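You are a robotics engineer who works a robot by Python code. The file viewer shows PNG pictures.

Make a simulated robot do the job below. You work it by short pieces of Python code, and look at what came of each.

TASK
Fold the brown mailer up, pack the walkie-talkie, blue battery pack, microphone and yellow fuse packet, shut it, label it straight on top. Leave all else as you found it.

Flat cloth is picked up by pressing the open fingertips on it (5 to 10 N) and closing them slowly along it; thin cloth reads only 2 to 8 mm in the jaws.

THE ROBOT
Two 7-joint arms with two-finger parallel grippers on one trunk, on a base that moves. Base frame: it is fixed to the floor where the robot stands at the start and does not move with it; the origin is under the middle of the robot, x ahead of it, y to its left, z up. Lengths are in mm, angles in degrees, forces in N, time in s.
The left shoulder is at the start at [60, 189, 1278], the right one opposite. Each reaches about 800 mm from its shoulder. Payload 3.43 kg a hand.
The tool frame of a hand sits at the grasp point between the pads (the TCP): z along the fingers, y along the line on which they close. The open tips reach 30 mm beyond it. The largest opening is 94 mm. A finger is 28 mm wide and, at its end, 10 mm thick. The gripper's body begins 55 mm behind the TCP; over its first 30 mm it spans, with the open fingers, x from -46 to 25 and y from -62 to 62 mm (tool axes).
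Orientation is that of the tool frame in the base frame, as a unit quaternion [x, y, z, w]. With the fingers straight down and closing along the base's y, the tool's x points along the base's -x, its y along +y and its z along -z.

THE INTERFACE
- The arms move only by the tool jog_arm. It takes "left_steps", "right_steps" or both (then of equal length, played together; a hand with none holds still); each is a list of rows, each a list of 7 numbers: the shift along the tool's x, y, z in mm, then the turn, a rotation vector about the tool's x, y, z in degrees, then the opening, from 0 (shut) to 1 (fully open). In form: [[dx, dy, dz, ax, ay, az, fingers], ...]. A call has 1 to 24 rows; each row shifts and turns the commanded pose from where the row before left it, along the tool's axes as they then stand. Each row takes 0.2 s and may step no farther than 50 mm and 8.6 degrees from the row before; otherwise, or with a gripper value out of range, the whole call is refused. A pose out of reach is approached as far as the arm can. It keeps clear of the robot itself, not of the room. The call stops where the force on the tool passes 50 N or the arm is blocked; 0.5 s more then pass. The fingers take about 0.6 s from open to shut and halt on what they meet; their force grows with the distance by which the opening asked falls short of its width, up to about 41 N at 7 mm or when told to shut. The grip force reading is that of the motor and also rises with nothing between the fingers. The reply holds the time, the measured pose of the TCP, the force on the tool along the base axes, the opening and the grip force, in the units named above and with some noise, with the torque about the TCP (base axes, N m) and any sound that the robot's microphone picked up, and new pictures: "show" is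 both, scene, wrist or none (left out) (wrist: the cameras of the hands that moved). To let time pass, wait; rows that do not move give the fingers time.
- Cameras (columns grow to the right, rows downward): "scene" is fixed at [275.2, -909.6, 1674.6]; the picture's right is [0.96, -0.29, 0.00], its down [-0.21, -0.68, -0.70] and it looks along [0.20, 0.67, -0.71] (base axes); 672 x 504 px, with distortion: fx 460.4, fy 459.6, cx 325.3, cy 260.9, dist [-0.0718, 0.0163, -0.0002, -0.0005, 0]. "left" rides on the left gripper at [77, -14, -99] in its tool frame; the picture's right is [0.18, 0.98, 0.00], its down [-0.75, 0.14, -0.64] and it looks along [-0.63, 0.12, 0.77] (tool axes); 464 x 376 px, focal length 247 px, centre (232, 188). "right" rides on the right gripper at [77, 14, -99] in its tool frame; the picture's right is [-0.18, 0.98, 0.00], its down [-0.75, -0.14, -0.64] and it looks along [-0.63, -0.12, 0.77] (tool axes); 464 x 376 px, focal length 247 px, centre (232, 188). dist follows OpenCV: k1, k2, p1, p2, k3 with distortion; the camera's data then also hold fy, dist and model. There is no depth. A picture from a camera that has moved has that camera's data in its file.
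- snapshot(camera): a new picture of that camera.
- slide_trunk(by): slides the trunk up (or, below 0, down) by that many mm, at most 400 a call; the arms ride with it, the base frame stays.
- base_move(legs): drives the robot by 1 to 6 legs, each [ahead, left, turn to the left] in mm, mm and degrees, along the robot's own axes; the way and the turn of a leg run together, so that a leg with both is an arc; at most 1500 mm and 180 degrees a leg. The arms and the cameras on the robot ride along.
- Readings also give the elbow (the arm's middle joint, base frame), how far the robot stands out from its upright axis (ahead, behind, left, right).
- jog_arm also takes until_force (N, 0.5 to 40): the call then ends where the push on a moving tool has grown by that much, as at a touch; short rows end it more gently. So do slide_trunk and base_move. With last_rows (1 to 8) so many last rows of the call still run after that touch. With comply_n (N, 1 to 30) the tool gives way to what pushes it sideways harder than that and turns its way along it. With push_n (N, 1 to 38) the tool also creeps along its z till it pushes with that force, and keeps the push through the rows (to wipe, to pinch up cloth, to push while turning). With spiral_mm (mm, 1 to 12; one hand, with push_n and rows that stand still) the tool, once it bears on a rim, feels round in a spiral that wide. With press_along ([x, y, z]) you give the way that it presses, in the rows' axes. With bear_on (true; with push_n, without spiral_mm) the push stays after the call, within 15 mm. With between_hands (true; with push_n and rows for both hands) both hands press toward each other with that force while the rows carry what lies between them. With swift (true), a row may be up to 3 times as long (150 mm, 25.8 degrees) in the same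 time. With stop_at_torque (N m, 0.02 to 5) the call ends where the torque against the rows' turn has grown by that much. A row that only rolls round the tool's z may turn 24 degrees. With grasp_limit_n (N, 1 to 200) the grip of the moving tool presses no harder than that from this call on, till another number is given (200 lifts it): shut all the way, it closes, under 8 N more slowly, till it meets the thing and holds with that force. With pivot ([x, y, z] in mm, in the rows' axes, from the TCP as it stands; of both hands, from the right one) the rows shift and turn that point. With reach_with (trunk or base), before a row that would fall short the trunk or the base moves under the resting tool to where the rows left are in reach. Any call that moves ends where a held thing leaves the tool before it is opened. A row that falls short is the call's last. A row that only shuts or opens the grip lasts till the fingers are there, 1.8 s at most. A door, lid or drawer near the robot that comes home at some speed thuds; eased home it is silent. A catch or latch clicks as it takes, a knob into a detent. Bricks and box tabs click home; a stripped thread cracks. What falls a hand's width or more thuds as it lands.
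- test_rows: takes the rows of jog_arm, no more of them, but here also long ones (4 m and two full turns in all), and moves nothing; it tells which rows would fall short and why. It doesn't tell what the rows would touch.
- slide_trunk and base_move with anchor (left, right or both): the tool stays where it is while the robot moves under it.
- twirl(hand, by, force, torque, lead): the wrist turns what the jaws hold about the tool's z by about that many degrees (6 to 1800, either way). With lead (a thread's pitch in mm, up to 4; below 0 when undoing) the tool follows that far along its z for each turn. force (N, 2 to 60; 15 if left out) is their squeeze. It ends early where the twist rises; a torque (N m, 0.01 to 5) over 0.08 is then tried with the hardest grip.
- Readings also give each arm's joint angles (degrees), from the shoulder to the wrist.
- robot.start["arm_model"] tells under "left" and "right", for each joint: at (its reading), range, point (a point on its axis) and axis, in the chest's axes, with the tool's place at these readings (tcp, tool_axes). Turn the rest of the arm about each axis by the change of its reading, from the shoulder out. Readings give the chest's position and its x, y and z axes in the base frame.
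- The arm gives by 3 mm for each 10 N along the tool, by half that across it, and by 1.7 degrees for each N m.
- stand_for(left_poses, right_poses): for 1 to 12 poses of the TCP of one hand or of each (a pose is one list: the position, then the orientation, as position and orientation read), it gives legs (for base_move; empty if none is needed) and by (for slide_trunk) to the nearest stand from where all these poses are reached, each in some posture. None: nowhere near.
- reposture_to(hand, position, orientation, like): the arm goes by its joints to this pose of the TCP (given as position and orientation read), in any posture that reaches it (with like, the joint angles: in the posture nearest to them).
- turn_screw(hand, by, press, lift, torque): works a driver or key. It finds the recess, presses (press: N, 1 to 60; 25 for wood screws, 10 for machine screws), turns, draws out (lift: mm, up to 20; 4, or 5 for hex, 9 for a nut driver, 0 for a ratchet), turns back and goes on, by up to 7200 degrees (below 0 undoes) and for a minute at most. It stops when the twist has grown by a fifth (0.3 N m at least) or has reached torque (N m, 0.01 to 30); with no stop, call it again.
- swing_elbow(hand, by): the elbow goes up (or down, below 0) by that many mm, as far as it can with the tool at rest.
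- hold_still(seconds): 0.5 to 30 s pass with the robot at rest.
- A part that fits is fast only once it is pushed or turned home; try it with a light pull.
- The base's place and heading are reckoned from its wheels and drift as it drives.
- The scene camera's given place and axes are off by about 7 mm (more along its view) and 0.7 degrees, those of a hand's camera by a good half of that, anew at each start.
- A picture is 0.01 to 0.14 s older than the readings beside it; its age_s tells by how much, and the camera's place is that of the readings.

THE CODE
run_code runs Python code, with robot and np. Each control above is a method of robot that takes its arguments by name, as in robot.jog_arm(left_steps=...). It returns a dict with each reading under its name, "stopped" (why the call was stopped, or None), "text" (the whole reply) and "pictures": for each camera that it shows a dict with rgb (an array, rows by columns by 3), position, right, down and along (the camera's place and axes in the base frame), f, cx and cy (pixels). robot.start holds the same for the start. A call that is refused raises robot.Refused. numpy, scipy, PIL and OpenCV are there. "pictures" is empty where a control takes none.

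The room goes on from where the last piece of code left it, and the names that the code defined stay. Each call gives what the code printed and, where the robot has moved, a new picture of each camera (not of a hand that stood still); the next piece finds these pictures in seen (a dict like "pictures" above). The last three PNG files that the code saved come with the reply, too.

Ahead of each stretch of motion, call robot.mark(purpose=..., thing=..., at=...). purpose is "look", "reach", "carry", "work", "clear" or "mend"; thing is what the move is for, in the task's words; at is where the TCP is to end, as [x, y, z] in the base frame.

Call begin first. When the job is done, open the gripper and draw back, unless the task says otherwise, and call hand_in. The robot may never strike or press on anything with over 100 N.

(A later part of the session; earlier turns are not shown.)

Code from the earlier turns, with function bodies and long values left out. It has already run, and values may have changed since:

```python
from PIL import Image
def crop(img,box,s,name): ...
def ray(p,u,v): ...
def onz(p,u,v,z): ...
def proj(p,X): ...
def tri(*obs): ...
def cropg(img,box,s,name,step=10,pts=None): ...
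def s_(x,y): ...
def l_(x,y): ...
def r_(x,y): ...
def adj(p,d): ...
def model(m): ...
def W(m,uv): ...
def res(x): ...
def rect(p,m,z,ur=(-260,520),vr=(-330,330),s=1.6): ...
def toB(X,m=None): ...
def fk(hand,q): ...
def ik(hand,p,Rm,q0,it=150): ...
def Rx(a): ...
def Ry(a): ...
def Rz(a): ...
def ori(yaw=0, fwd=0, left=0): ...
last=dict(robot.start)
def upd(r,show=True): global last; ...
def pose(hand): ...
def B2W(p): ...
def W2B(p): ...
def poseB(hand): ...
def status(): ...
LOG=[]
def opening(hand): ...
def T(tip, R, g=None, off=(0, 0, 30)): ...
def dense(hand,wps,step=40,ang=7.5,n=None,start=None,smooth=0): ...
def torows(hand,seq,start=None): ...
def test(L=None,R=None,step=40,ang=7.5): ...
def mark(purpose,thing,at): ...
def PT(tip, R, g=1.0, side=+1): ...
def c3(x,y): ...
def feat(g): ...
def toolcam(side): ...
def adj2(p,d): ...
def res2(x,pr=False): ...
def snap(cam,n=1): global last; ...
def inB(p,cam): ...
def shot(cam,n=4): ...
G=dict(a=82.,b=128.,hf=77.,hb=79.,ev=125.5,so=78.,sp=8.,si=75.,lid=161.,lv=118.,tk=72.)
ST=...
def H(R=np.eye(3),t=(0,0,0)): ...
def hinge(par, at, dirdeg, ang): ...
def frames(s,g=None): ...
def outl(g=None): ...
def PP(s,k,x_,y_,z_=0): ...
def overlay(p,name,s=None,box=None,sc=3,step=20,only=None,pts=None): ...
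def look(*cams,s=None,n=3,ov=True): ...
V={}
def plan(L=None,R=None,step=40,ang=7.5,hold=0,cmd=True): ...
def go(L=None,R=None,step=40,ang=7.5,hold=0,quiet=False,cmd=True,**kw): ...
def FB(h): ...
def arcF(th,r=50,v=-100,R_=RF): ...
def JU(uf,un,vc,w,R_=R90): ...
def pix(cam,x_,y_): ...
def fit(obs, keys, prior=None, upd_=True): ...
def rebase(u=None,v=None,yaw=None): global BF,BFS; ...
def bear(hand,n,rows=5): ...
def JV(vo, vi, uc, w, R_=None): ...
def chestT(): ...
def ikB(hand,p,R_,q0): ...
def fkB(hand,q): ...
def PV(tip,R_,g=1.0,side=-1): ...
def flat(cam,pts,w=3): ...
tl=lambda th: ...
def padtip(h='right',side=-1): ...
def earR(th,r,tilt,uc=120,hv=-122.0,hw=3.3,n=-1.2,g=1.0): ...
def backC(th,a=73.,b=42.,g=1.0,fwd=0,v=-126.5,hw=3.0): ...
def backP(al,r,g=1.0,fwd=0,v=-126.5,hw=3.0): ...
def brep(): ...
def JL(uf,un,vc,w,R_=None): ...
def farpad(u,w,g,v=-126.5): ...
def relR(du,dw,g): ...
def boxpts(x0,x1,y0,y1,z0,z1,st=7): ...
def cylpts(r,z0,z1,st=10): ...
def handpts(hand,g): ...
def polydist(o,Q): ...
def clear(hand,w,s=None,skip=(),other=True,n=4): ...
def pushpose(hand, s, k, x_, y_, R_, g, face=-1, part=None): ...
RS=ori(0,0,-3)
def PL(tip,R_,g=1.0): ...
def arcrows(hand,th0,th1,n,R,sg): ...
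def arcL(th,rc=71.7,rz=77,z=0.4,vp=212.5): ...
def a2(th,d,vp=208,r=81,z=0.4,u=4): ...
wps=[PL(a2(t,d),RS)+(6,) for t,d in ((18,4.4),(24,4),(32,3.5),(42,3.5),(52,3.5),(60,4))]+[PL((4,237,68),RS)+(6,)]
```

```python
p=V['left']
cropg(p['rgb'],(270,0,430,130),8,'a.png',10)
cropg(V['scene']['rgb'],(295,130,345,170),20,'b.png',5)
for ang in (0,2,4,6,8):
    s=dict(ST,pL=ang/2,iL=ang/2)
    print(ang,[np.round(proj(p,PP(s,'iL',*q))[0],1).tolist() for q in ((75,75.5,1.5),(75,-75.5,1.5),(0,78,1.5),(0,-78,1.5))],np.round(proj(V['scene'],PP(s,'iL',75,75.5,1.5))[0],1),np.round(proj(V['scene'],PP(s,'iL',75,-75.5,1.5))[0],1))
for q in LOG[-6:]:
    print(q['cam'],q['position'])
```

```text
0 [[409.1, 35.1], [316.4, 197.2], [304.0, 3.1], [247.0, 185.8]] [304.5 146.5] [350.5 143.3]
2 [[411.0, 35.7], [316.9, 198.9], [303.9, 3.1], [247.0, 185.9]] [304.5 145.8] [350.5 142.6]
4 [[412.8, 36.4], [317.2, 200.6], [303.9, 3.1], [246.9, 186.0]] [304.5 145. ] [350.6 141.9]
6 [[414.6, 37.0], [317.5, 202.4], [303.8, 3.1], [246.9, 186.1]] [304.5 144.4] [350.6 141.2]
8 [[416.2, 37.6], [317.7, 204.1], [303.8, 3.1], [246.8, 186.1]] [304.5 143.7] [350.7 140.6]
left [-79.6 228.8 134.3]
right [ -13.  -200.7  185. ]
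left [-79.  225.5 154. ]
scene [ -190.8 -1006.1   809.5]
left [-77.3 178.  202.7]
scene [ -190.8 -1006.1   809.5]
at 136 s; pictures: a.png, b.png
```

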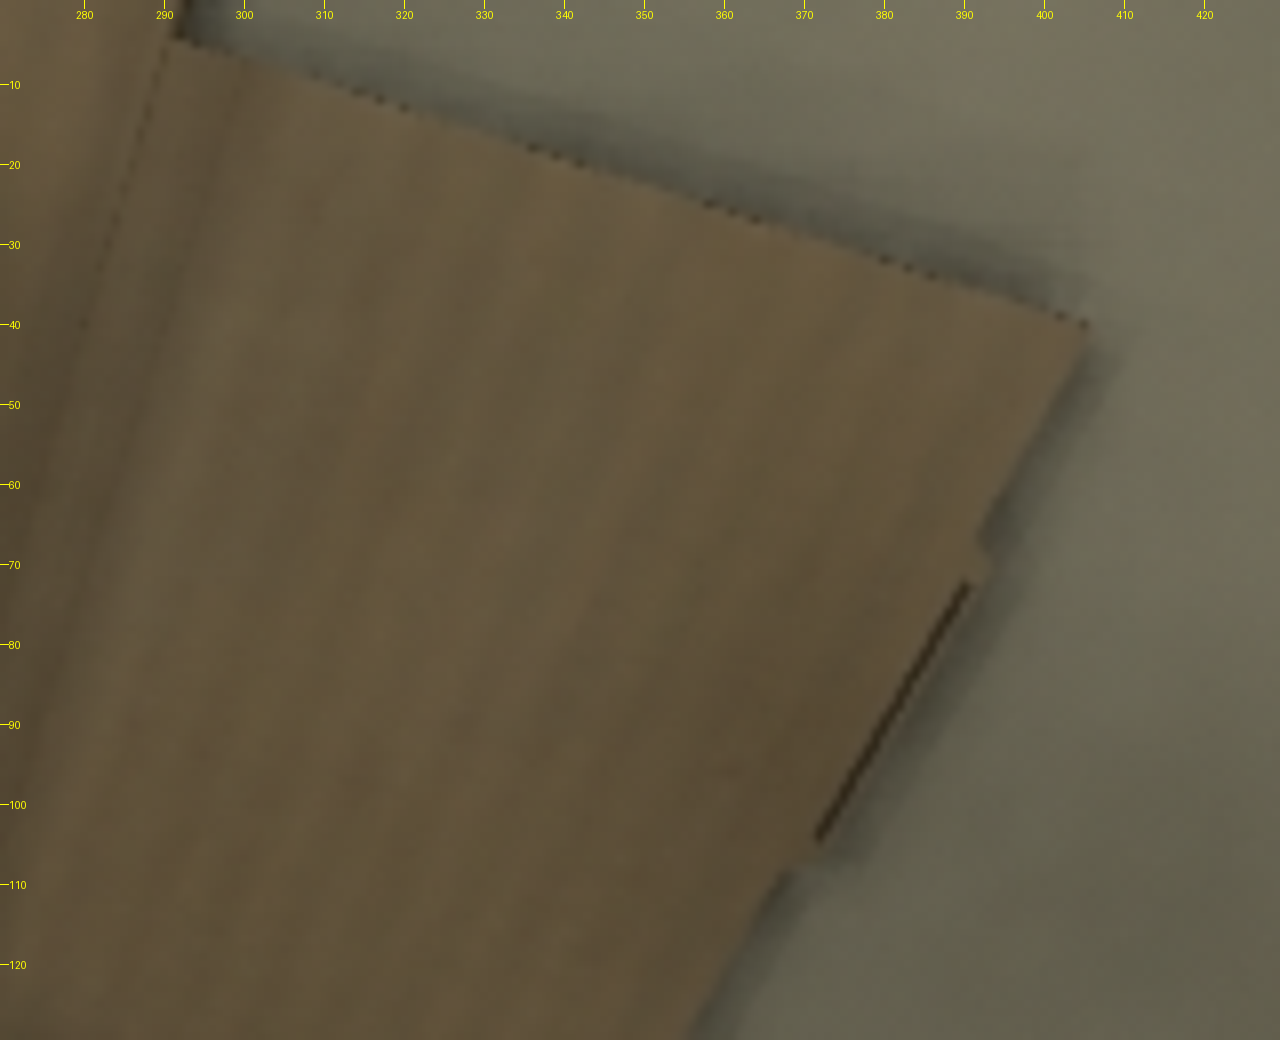

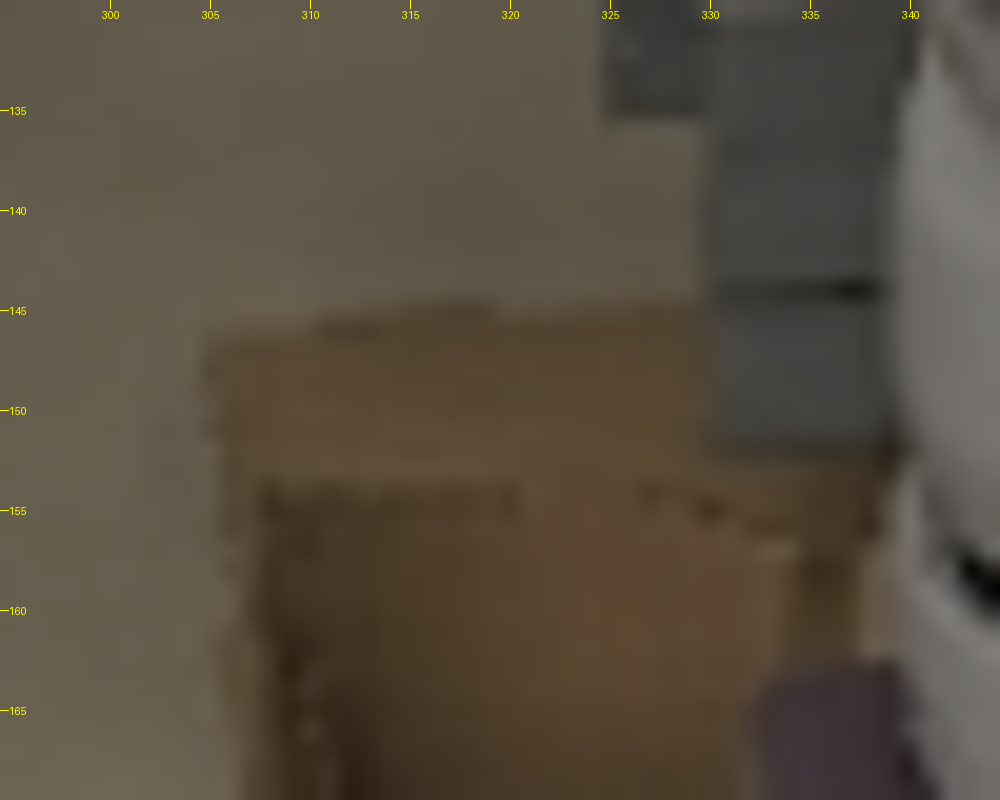

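```python
Ls=[q for q in LOG if q['cam']=='left'][-3:]
ims=[Image.fromarray(q['rgb']).crop((290,110,350,200)).resize((720,1080),Image.BICUBIC) for q in Ls[:2]]
W=Image.new('RGB',(1440,1080));W.paste(ims[0],(0,0));W.paste(ims[1],(720,0));W=W.point(lambda v:min(255,int(v*1.9)));W.save('a.png')
def edgex(img,y,x0,x1):
    a=img[y-1:y+2,x0:x1].astype(float).mean(0);c=a[:,0]-a[:,1]
    lo,hi=c[-4:].mean(),c[:4].mean();return x0+np.clip((c-lo)/(hi-lo),-.2,1.2).sum()
for y in (55,65,72,140):
    xc={55:365,65:360,72:357,140:324}[y]
    print(y,[round(edgex(q['rgb'],y,xc-10,xc+10),2) for q in Ls[:2]])
# sensitivity: px per mm of height
q=Ls[1];X=np.array([-60,287.5,23.]);print(proj(q,X),proj(q,X+[0,0,-1]),proj(q,X+[0,1,0]))
q=Ls[2];ims=Image.fromarray(q['rgb']).crop((290,130,370,230)).resize((960,1200),Image.BICUBIC).point(lambda v:min(255,int(v*1.9)));ims.save('b.png')
```

```text
55 [np.float64(369.01), np.float64(367.81)]
65 [np.float64(363.23), np.float64(362.73)]
72 [np.float64(360.45), np.float64(359.66)]
140 [np.float64(325.93), np.float64(325.48)]
[[364.   62.2]] [[363.3  61.7]] [[366.   62.6]]
at 136 s; pictures: a.png, b.png
```

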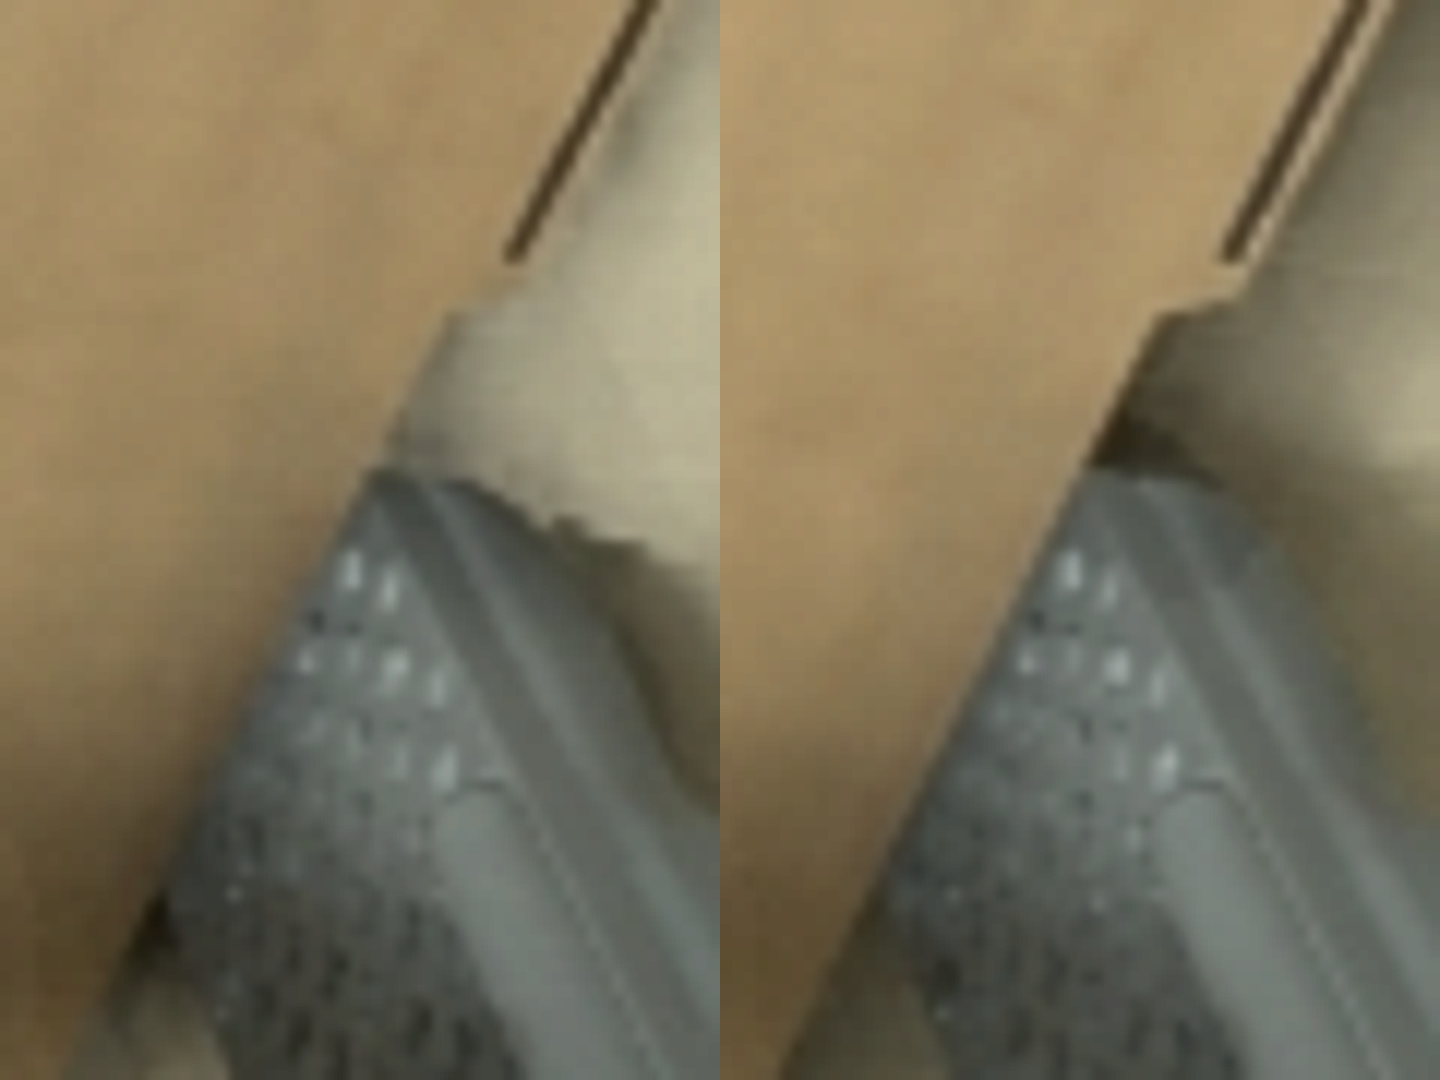

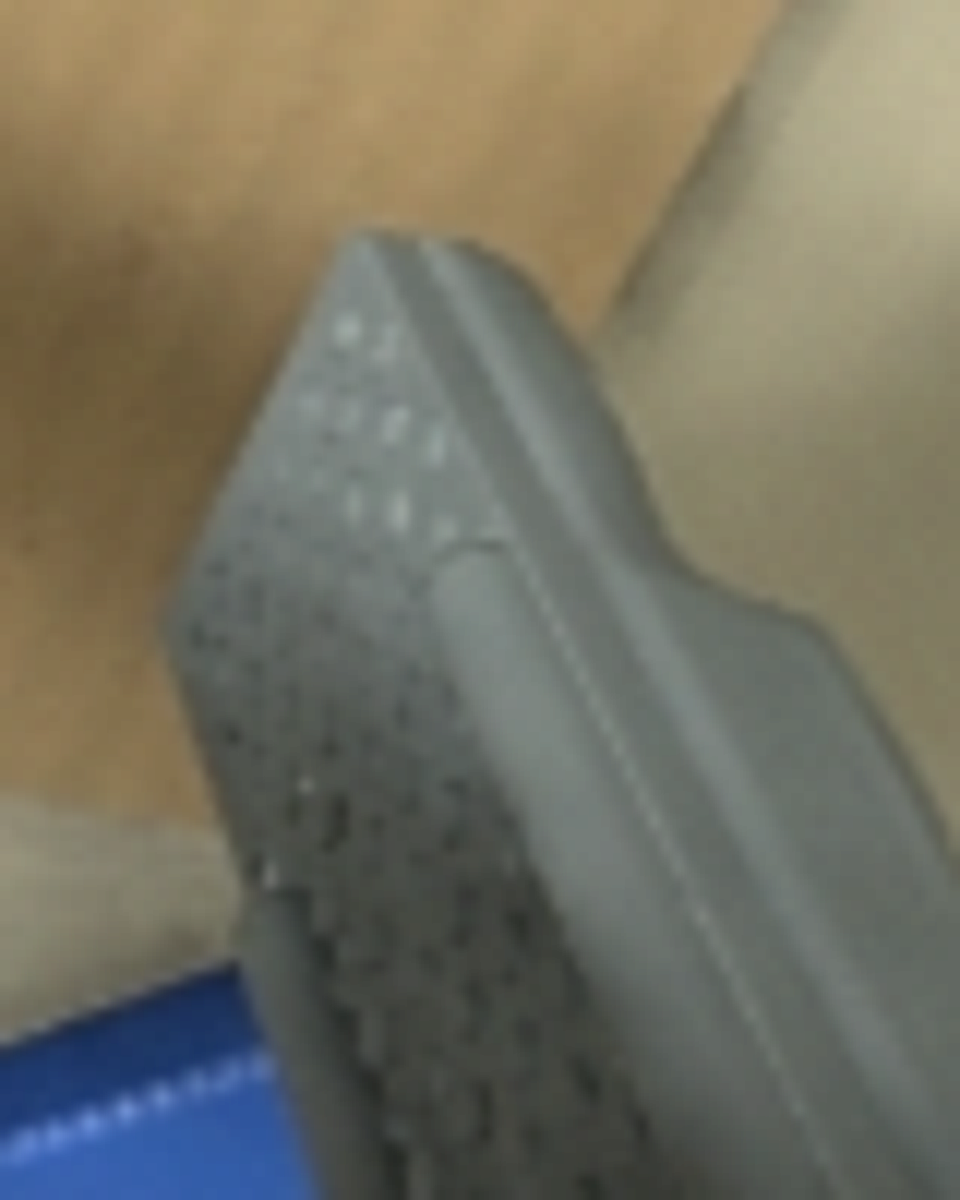

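```python
RS=ori(0,0,-3.5)
mark('mend','left side wall of the brown mailer',PL((4,284,0),RS)[0])
r=go(L=[PL((4,280,40),RS),PL((4,294,12),RS)+(25,),PL((4,294,4),RS)+(8,),PL((4,294,-1),RS)+(2.5,)],step=35,hold=2)
print(padtip('left',1),padtip('left',-1))
```

```text
left miss [0.5 1.7 2.1] [ 0.5 -0.   0.1]
t 137.9 stopped None
left tcp [  4.5 250.6  33.9] tip [  4.5 249.    3.9] z [0.0, -0.05, -1.0] y [-0.0, 1.0, -0.05] F [ 0.1 -0.5  5.5] w 93.6 gf 0.0 q [15, 54, 37, 76, 13, 14, -21]
right tcp [   1.6 -126.7   96. ] tip [   1.3 -126.9   66. ] z [-0.01, -0.01, -1.0] y [-1.0, -0.01, 0.01] F [-2.5 -0.6 33.8] w 12.8 gf 0.0 q [-12, 52, 26, 80, 0, 23, -84]
  > left joints allow a turn about the tool's z of: [150.0, -200.0]
  > stops so far: 1, the hardest at 62 N
[  4.4 295.8   1.5] [  4.6 202.3   6.4]
at 138 s; pictures: scene, left
```

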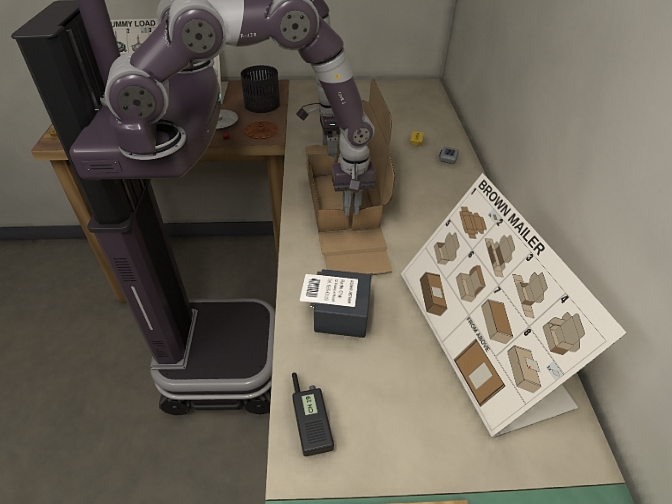

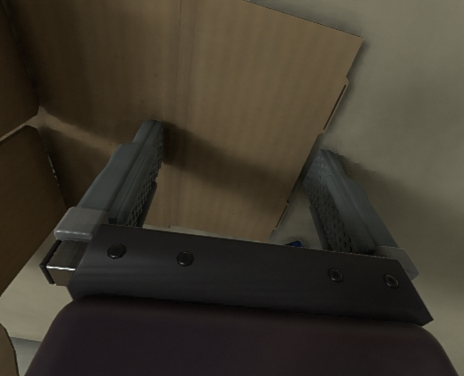

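```python
r=go(L=[PL((4,283.5,-.5),RS)+(4,),PL((4,283.2,-6),RS)+(3,)],hold=1)
print(padtip('left',1),padtip('left',-1),last['left_contact_torque'] if 'left_contact_torque' in last else [k for k in last if 'left' in k])
q=shot('left',5)
ims=[Image.fromarray(x['rgb']).crop((290,110,350,200)).resize((720,1080),Image.BICUBIC) for x in (Ls[0],q)]
W=Image.new('RGB',(1440,1080));W.paste(ims[0],(0,0));W.paste(ims[1],(720,0));W=W.point(lambda v:min(255,int(v*1.9)));W.save('a.png')
for y in (55,65,72,140):
    xc={55:365,65:360,72:357,140:324}[y]
    print(y,[round(edgex(x['rgb'],y,xc-10,xc+12),2) for x in (Ls[0],q)])
```

```text
left miss [-2.   5.8  5.9] [ 1.7 -0.4  0. ]
t 139.3 stopped None
left tcp [  2.  243.9  32.7] tip [  2.2 243.    2.7] z [0.01, -0.03, -1.0] y [0.0, 1.0, -0.03] F [-0.  15.8 14.2] w 94.1 gf 1.2 q [13, 55, 35, 78, 8, 12, -15]
right tcp [   1.2 -125.5   96.2] tip [   0.9 -125.7   66.2] z [-0.01, -0.01, -1.0] y [-1.0, -0.01, 0.01] F [-1.9 -0.6 33.2] w 13.3 gf 0.0 q [-12, 52, 26, 80, 0, 23, -84]
  > left joints allow a turn about the tool's z of: [150.0, -210.0]
  > stops so far: 1, the hardest at 62 N
[  2.2 290.    1.2] [  2.2 195.9   4.2] ['left_position', 'left_orientation', 'left_contact_force', 'left_ft_torque', 'left_gripper_width', 'left_finger_force', 'left_joint angles', 'left_elbow', "left joints allow a turn about the tool's z of", 'trunk travel left (down, up)']
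55 [np.float64(368.88), np.float64(372.8)]
65 [np.float64(362.94), np.float64(367.06)]
72 [np.float64(360.06), np.float64(363.32)]
140 [np.float64(325.6), np.float64(328.4)]
at 139 s; pictures: scene, left, a.png
```

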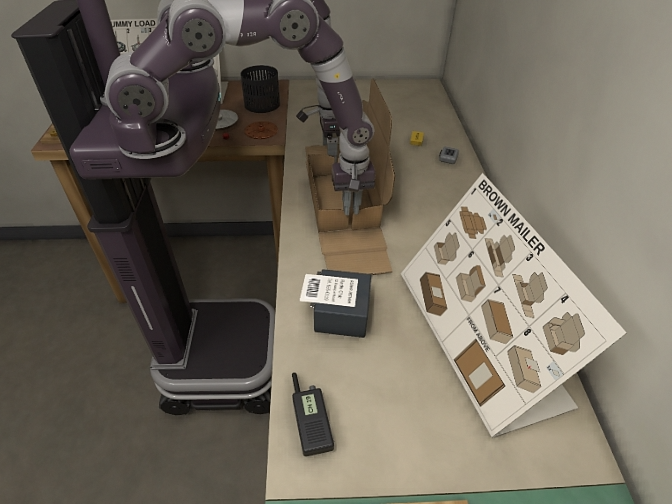

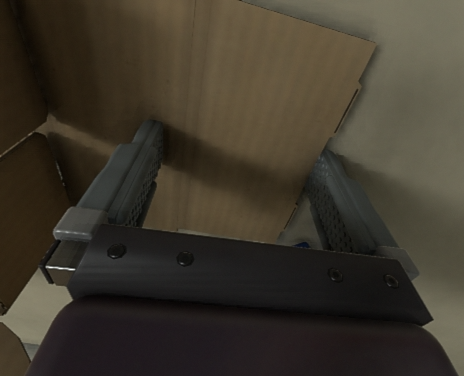

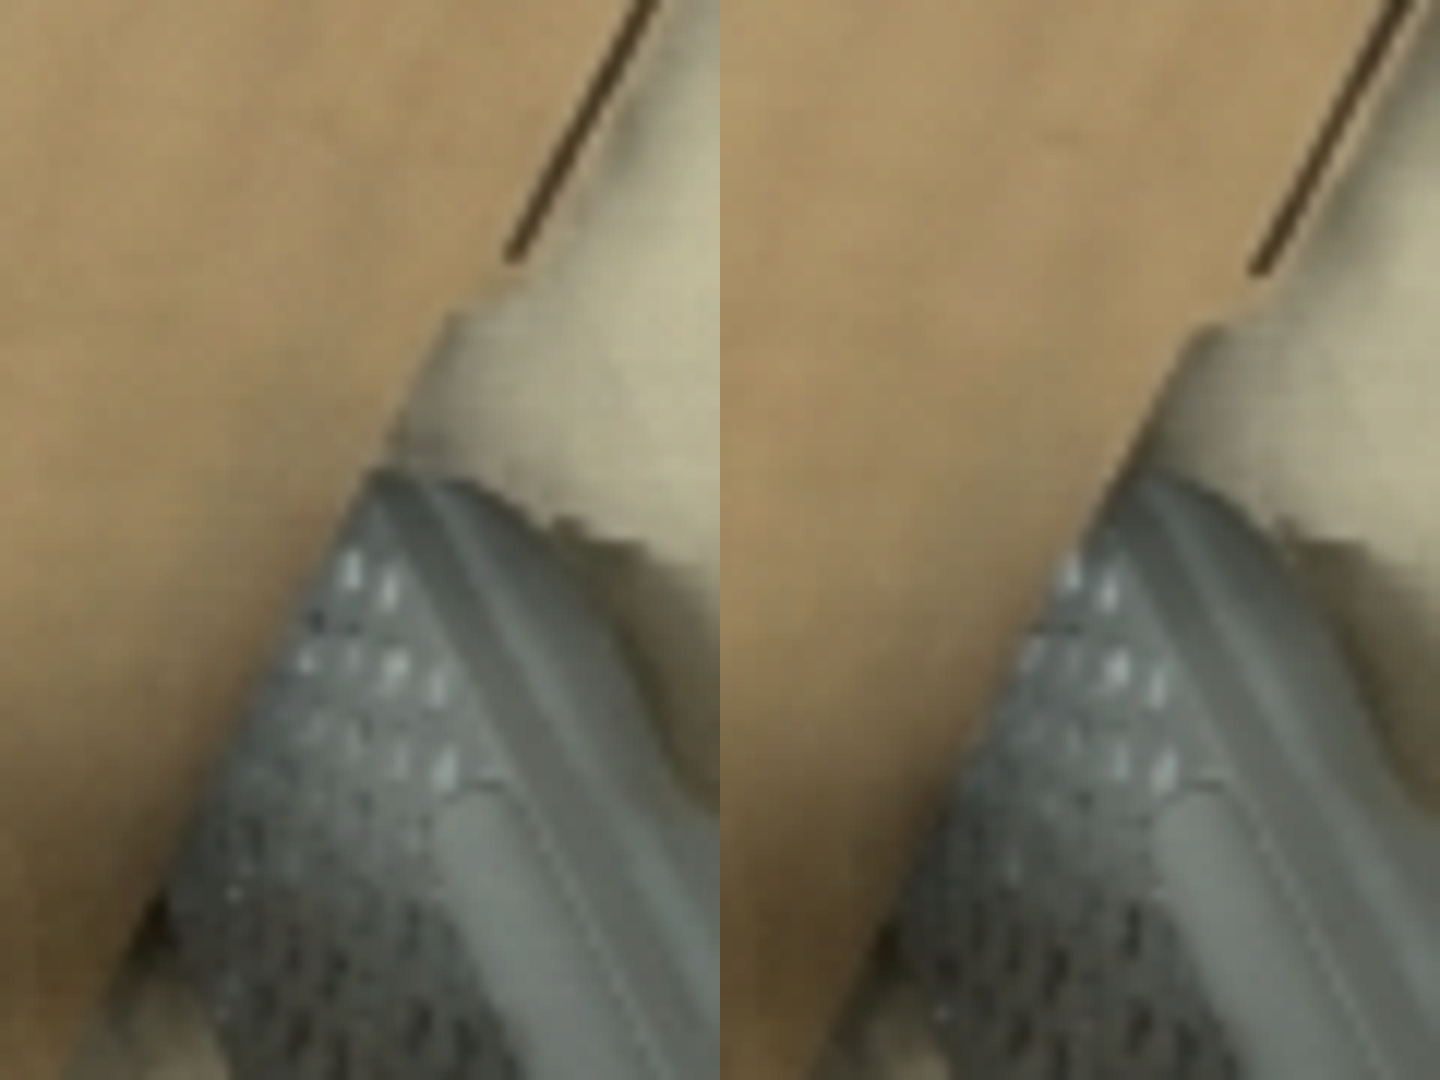

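```python
mark('work','left side wall of the brown mailer',PL((4,237,67),RS)[0])
wps=[PL(a2(0,5.9,210,80,.2),RS)+(6,)]+[PL(a2(t,d,210,80,.2),RS)+(st,) for t,d,st in ((4,5.6,6),(10,5.5,8),(17,5.5,10),(24,5.5,10),(31,5.5,10),(38,5.3,10),(45,5,10),(52,5,10),(59,5,10))]+[PL((4,237,67),RS)+(10,)]
r=go(L=wps,step=10)
print(padtip('left',1))
look('left','scene',s=dict(ST,pL=55,iL=12))
```

```text
left miss [0.8 0.7 3. ] [ 0.2 -0.  -0. ]
t 142.0 stopped None
left tcp [  4.8 192.6 102.8] tip [  4.8 190.9  72.9] z [0.0, -0.06, -1.0] y [0.0, 1.0, -0.06] F [0.9 2.2 0.6] w 94.1 gf 0.7 q [6, 42, 36, 86, 12, 16, -11]
right tcp [   1.7 -126.2   94.6] tip [   1.4 -126.4   64.6] z [-0.01, -0.01, -1.0] y [-1.0, -0.01, 0.01] F [-3.3 -0.7 34. ] w 13.2 gf 0.0 q [-12, 52, 26, 80, 0, 23, -84]
  > left joints allow a turn about the tool's z of: [160.0, -190.0]
  > stops so far: 1, the hardest at 62 N
[  4.8 237.8  70.1]
at 142 s; pictures: scene, left, a.png, b.png
```

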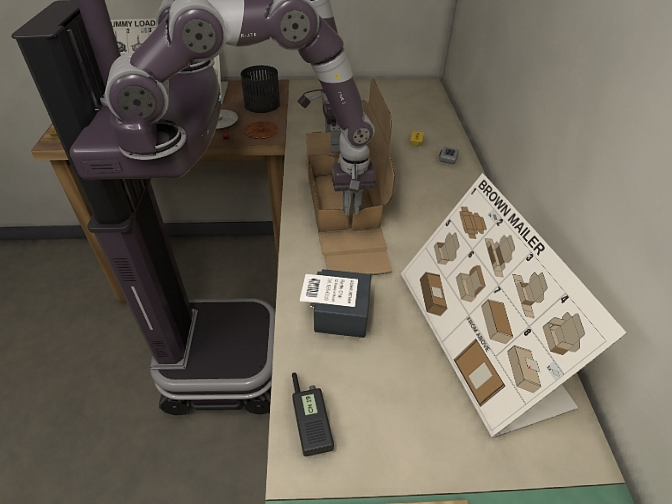

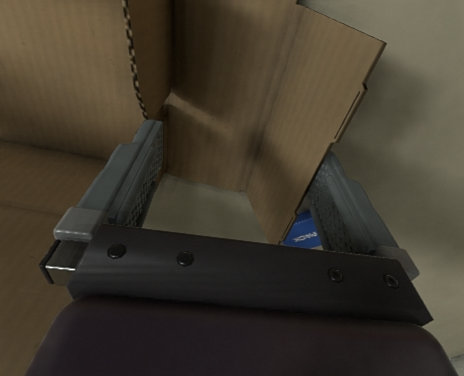

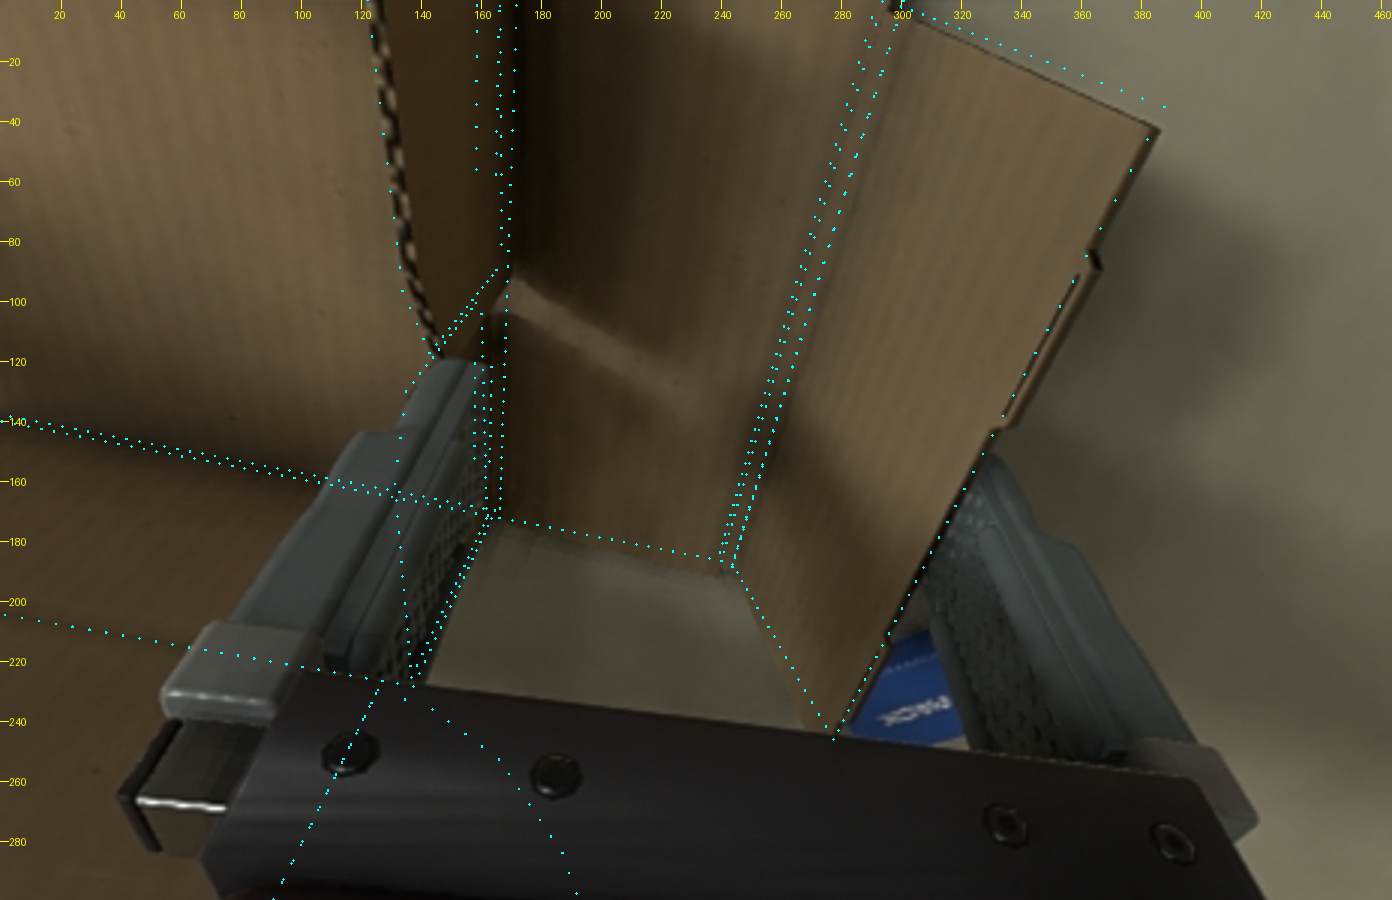

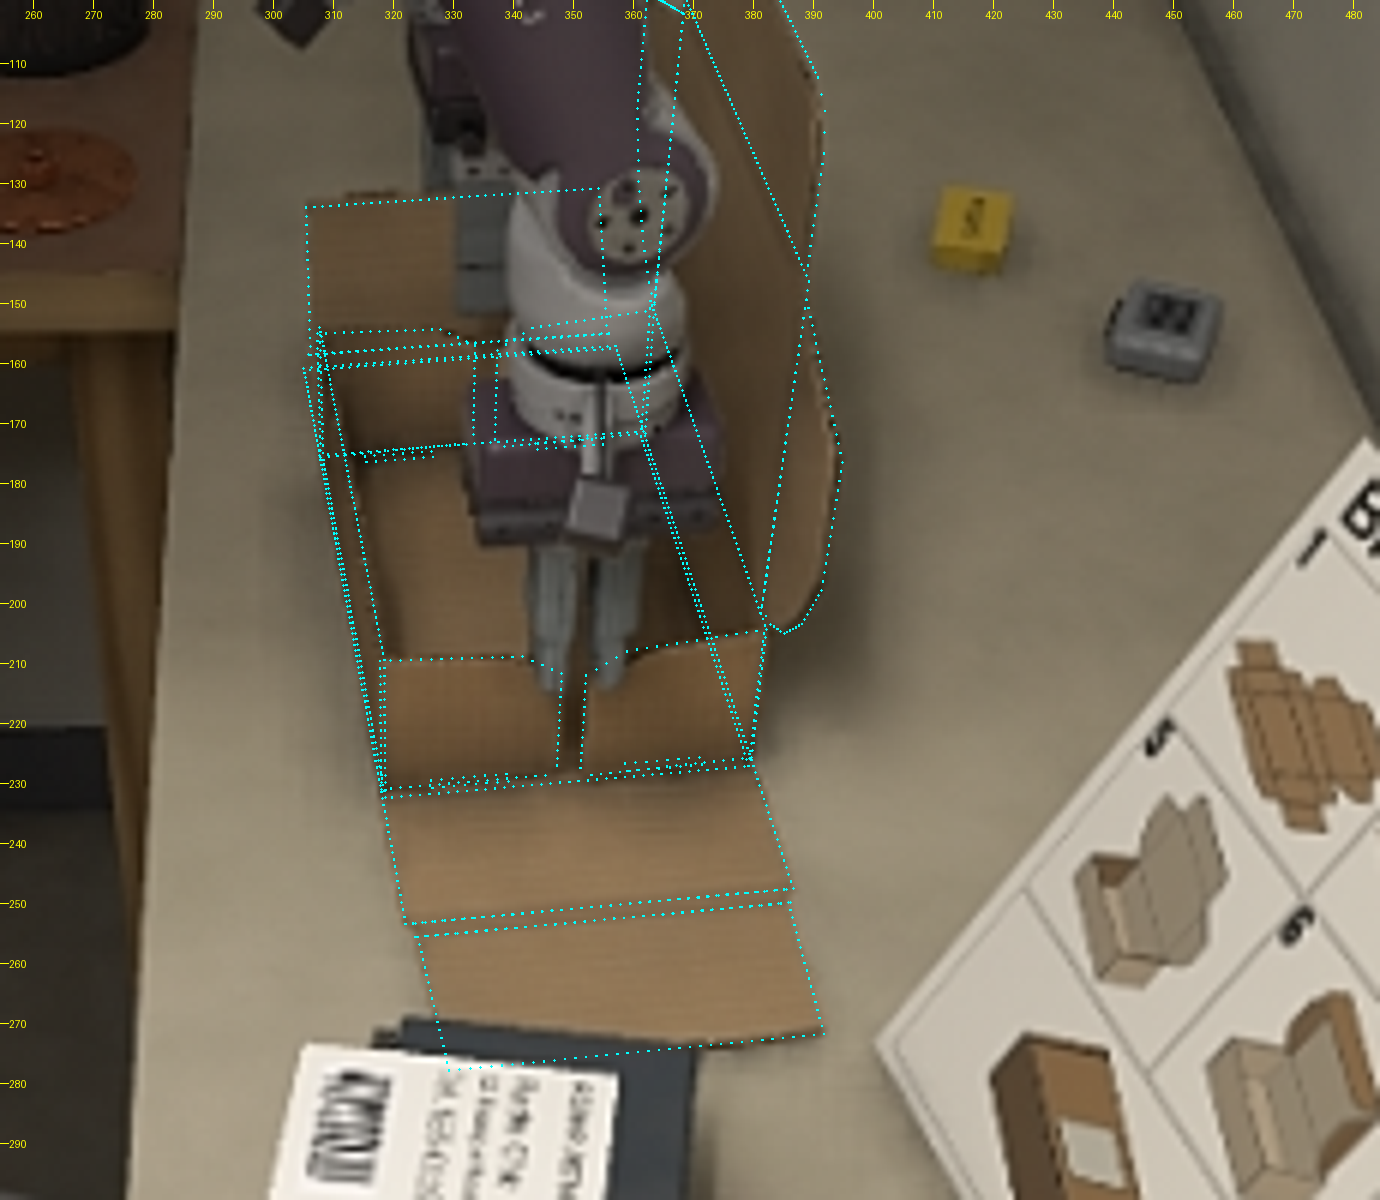

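```python
mark('reach','left side wall of the brown mailer',(4,209.3,70))
wps=[JV(226,160,4,67,ori(0,0,-2))+(9,),JV(213,198,4,60)+(7,),JV(213,203,4,40)+(10,),T((4,209.3,40),ori(),0)+(.3,)]
r=go(L=wps,step=10,cmd=False,hold=2)
look('left','scene',s=dict(ST,pL=75,iL=15))
```

```text
left miss [-0.5  1.4 -1.6] [ 0.  -0.1 -0.5]
t 145.4 stopped None
left tcp [  3.5 210.7  68.4] tip [  3.6 210.7  38.4] z [0.0, 0.0, -1.0] y [0.01, 1.0, 0.0] F [-0.9  6.7  1.4] w 6.9 gf 25.5 q [7, 48, 35, 84, -1, 13, 0]
right tcp [   1.6 -126.    94.6] tip [   1.4 -126.2   64.6] z [-0.01, -0.01, -1.0] y [-1.0, -0.01, 0.01] F [-2.2 -2.1 34.3] w 13.2 gf 0.0 q [-12, 52, 26, 80, 0, 23, -84]
  > left joints allow a turn about the tool's z of: [170.0, -170.0]
  > stops so far: 1, the hardest at 62 N
at 145 s; pictures: scene, left, a.png, b.png
```

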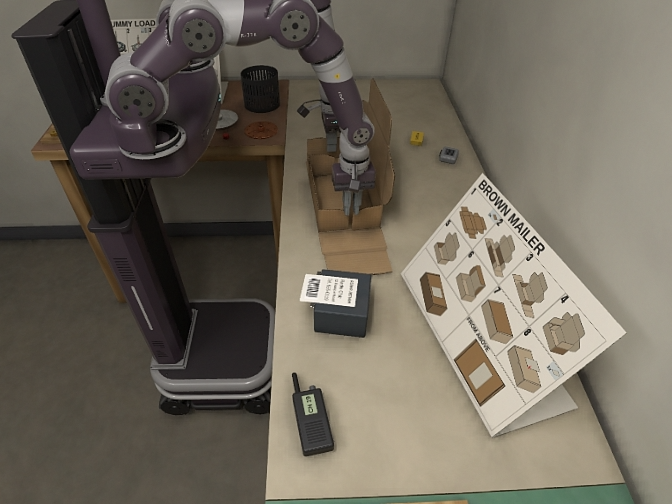

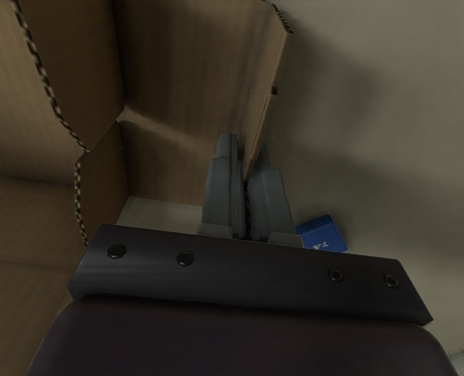

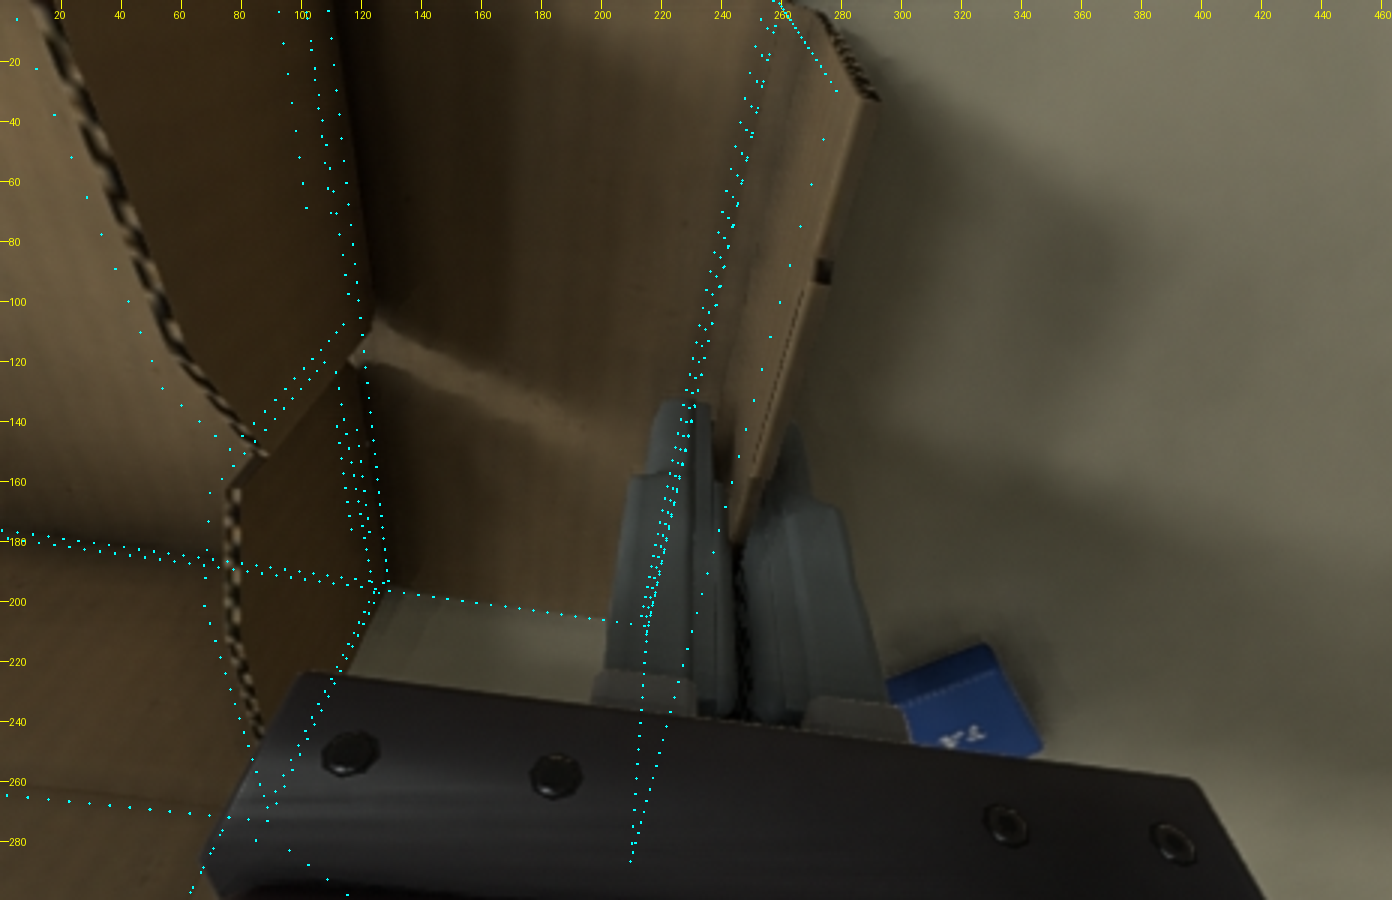

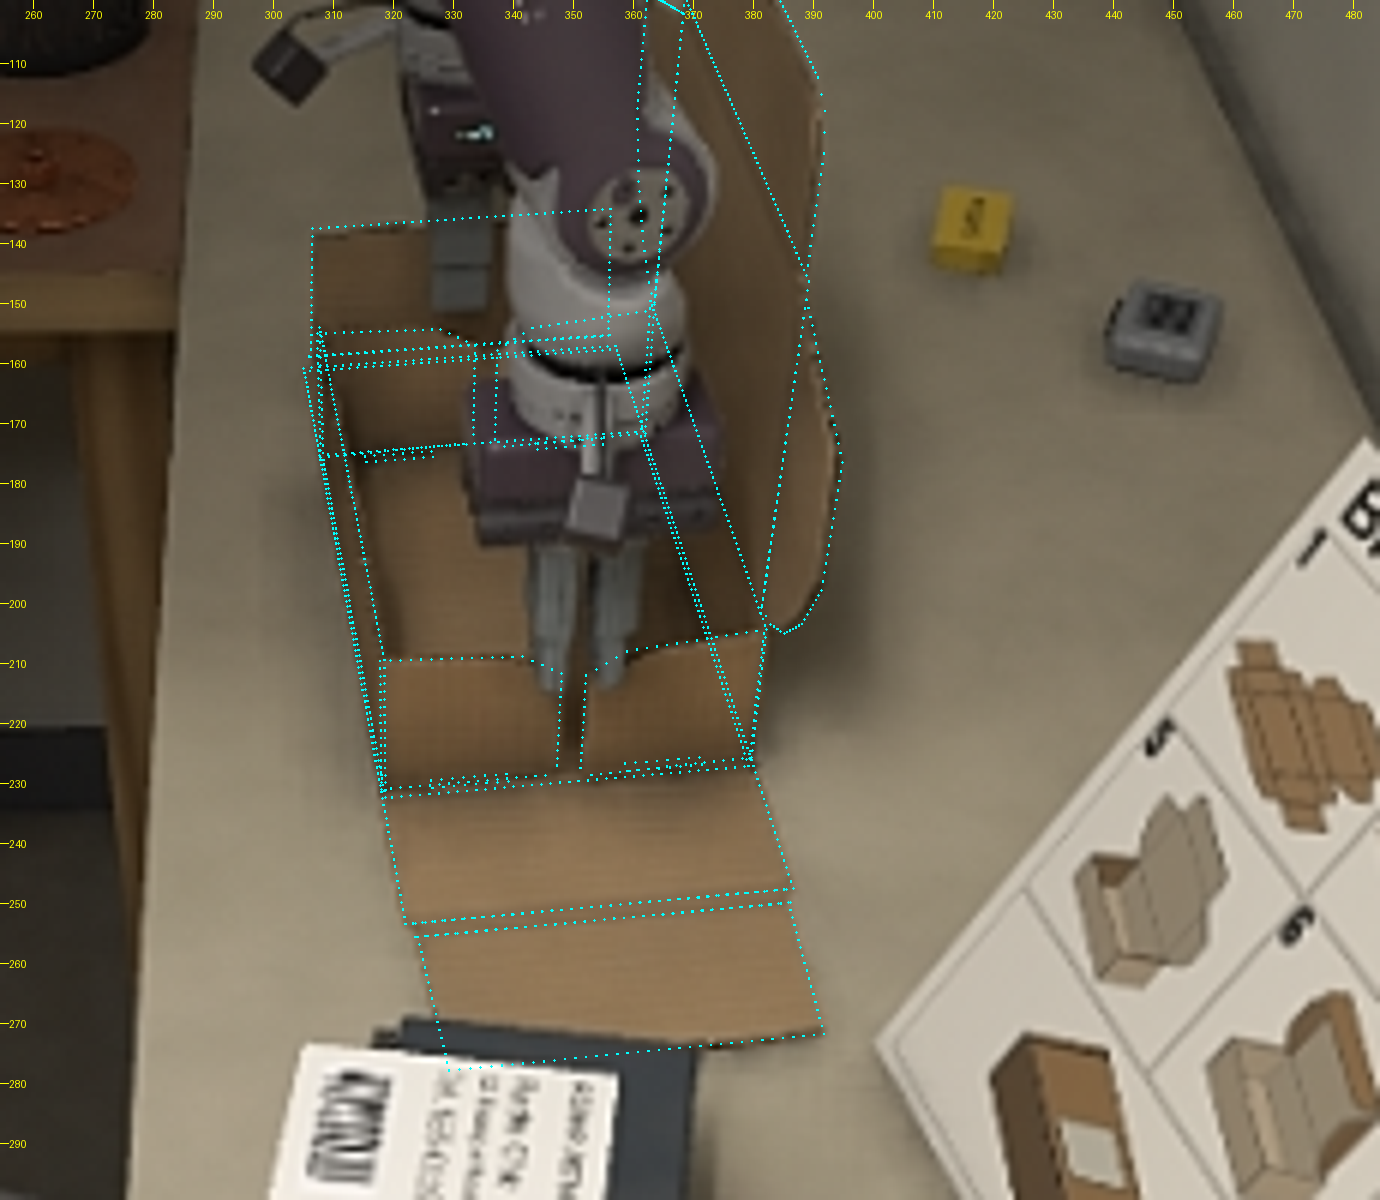

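```python
q=V['left']
Image.fromarray(q['rgb']).crop((200,0,320,130)).resize((1080,1170),Image.BICUBIC).point(lambda v:min(255,int(v*2.2))).save('a.png')
cropg(V['scene']['rgb'],(295,125,345,165),20,'b.png',5)
Lp=[x for x in LOG if x['cam']=='left'];Sp=[x for x in LOG if x['cam']=='scene']
print(tri((q,289.5,32.5),(V['scene'],306.5,138.3)))
print(tri((Lp[-2],384.5,43),(Sp[-2],305.6,134)))
print(onz(Ls[2],405.5,40,4.3),onz(Ls[2],291,4,4.3),onz(Ls[2],239,188.5,4.3))
```

```text
(array([-70.8, 211.7,  79.3]), [0.1817051726510591, 0.18170517265104827])
(array([-69.3, 239.6,  77.6]), [1.3060689289912368, 1.30606892899122])
[-67.5 288.4   4.3] [-71.7 206.5   4.3] [ 86.8 205.7   4.3]
at 145 s; pictures: a.png, b.png
```

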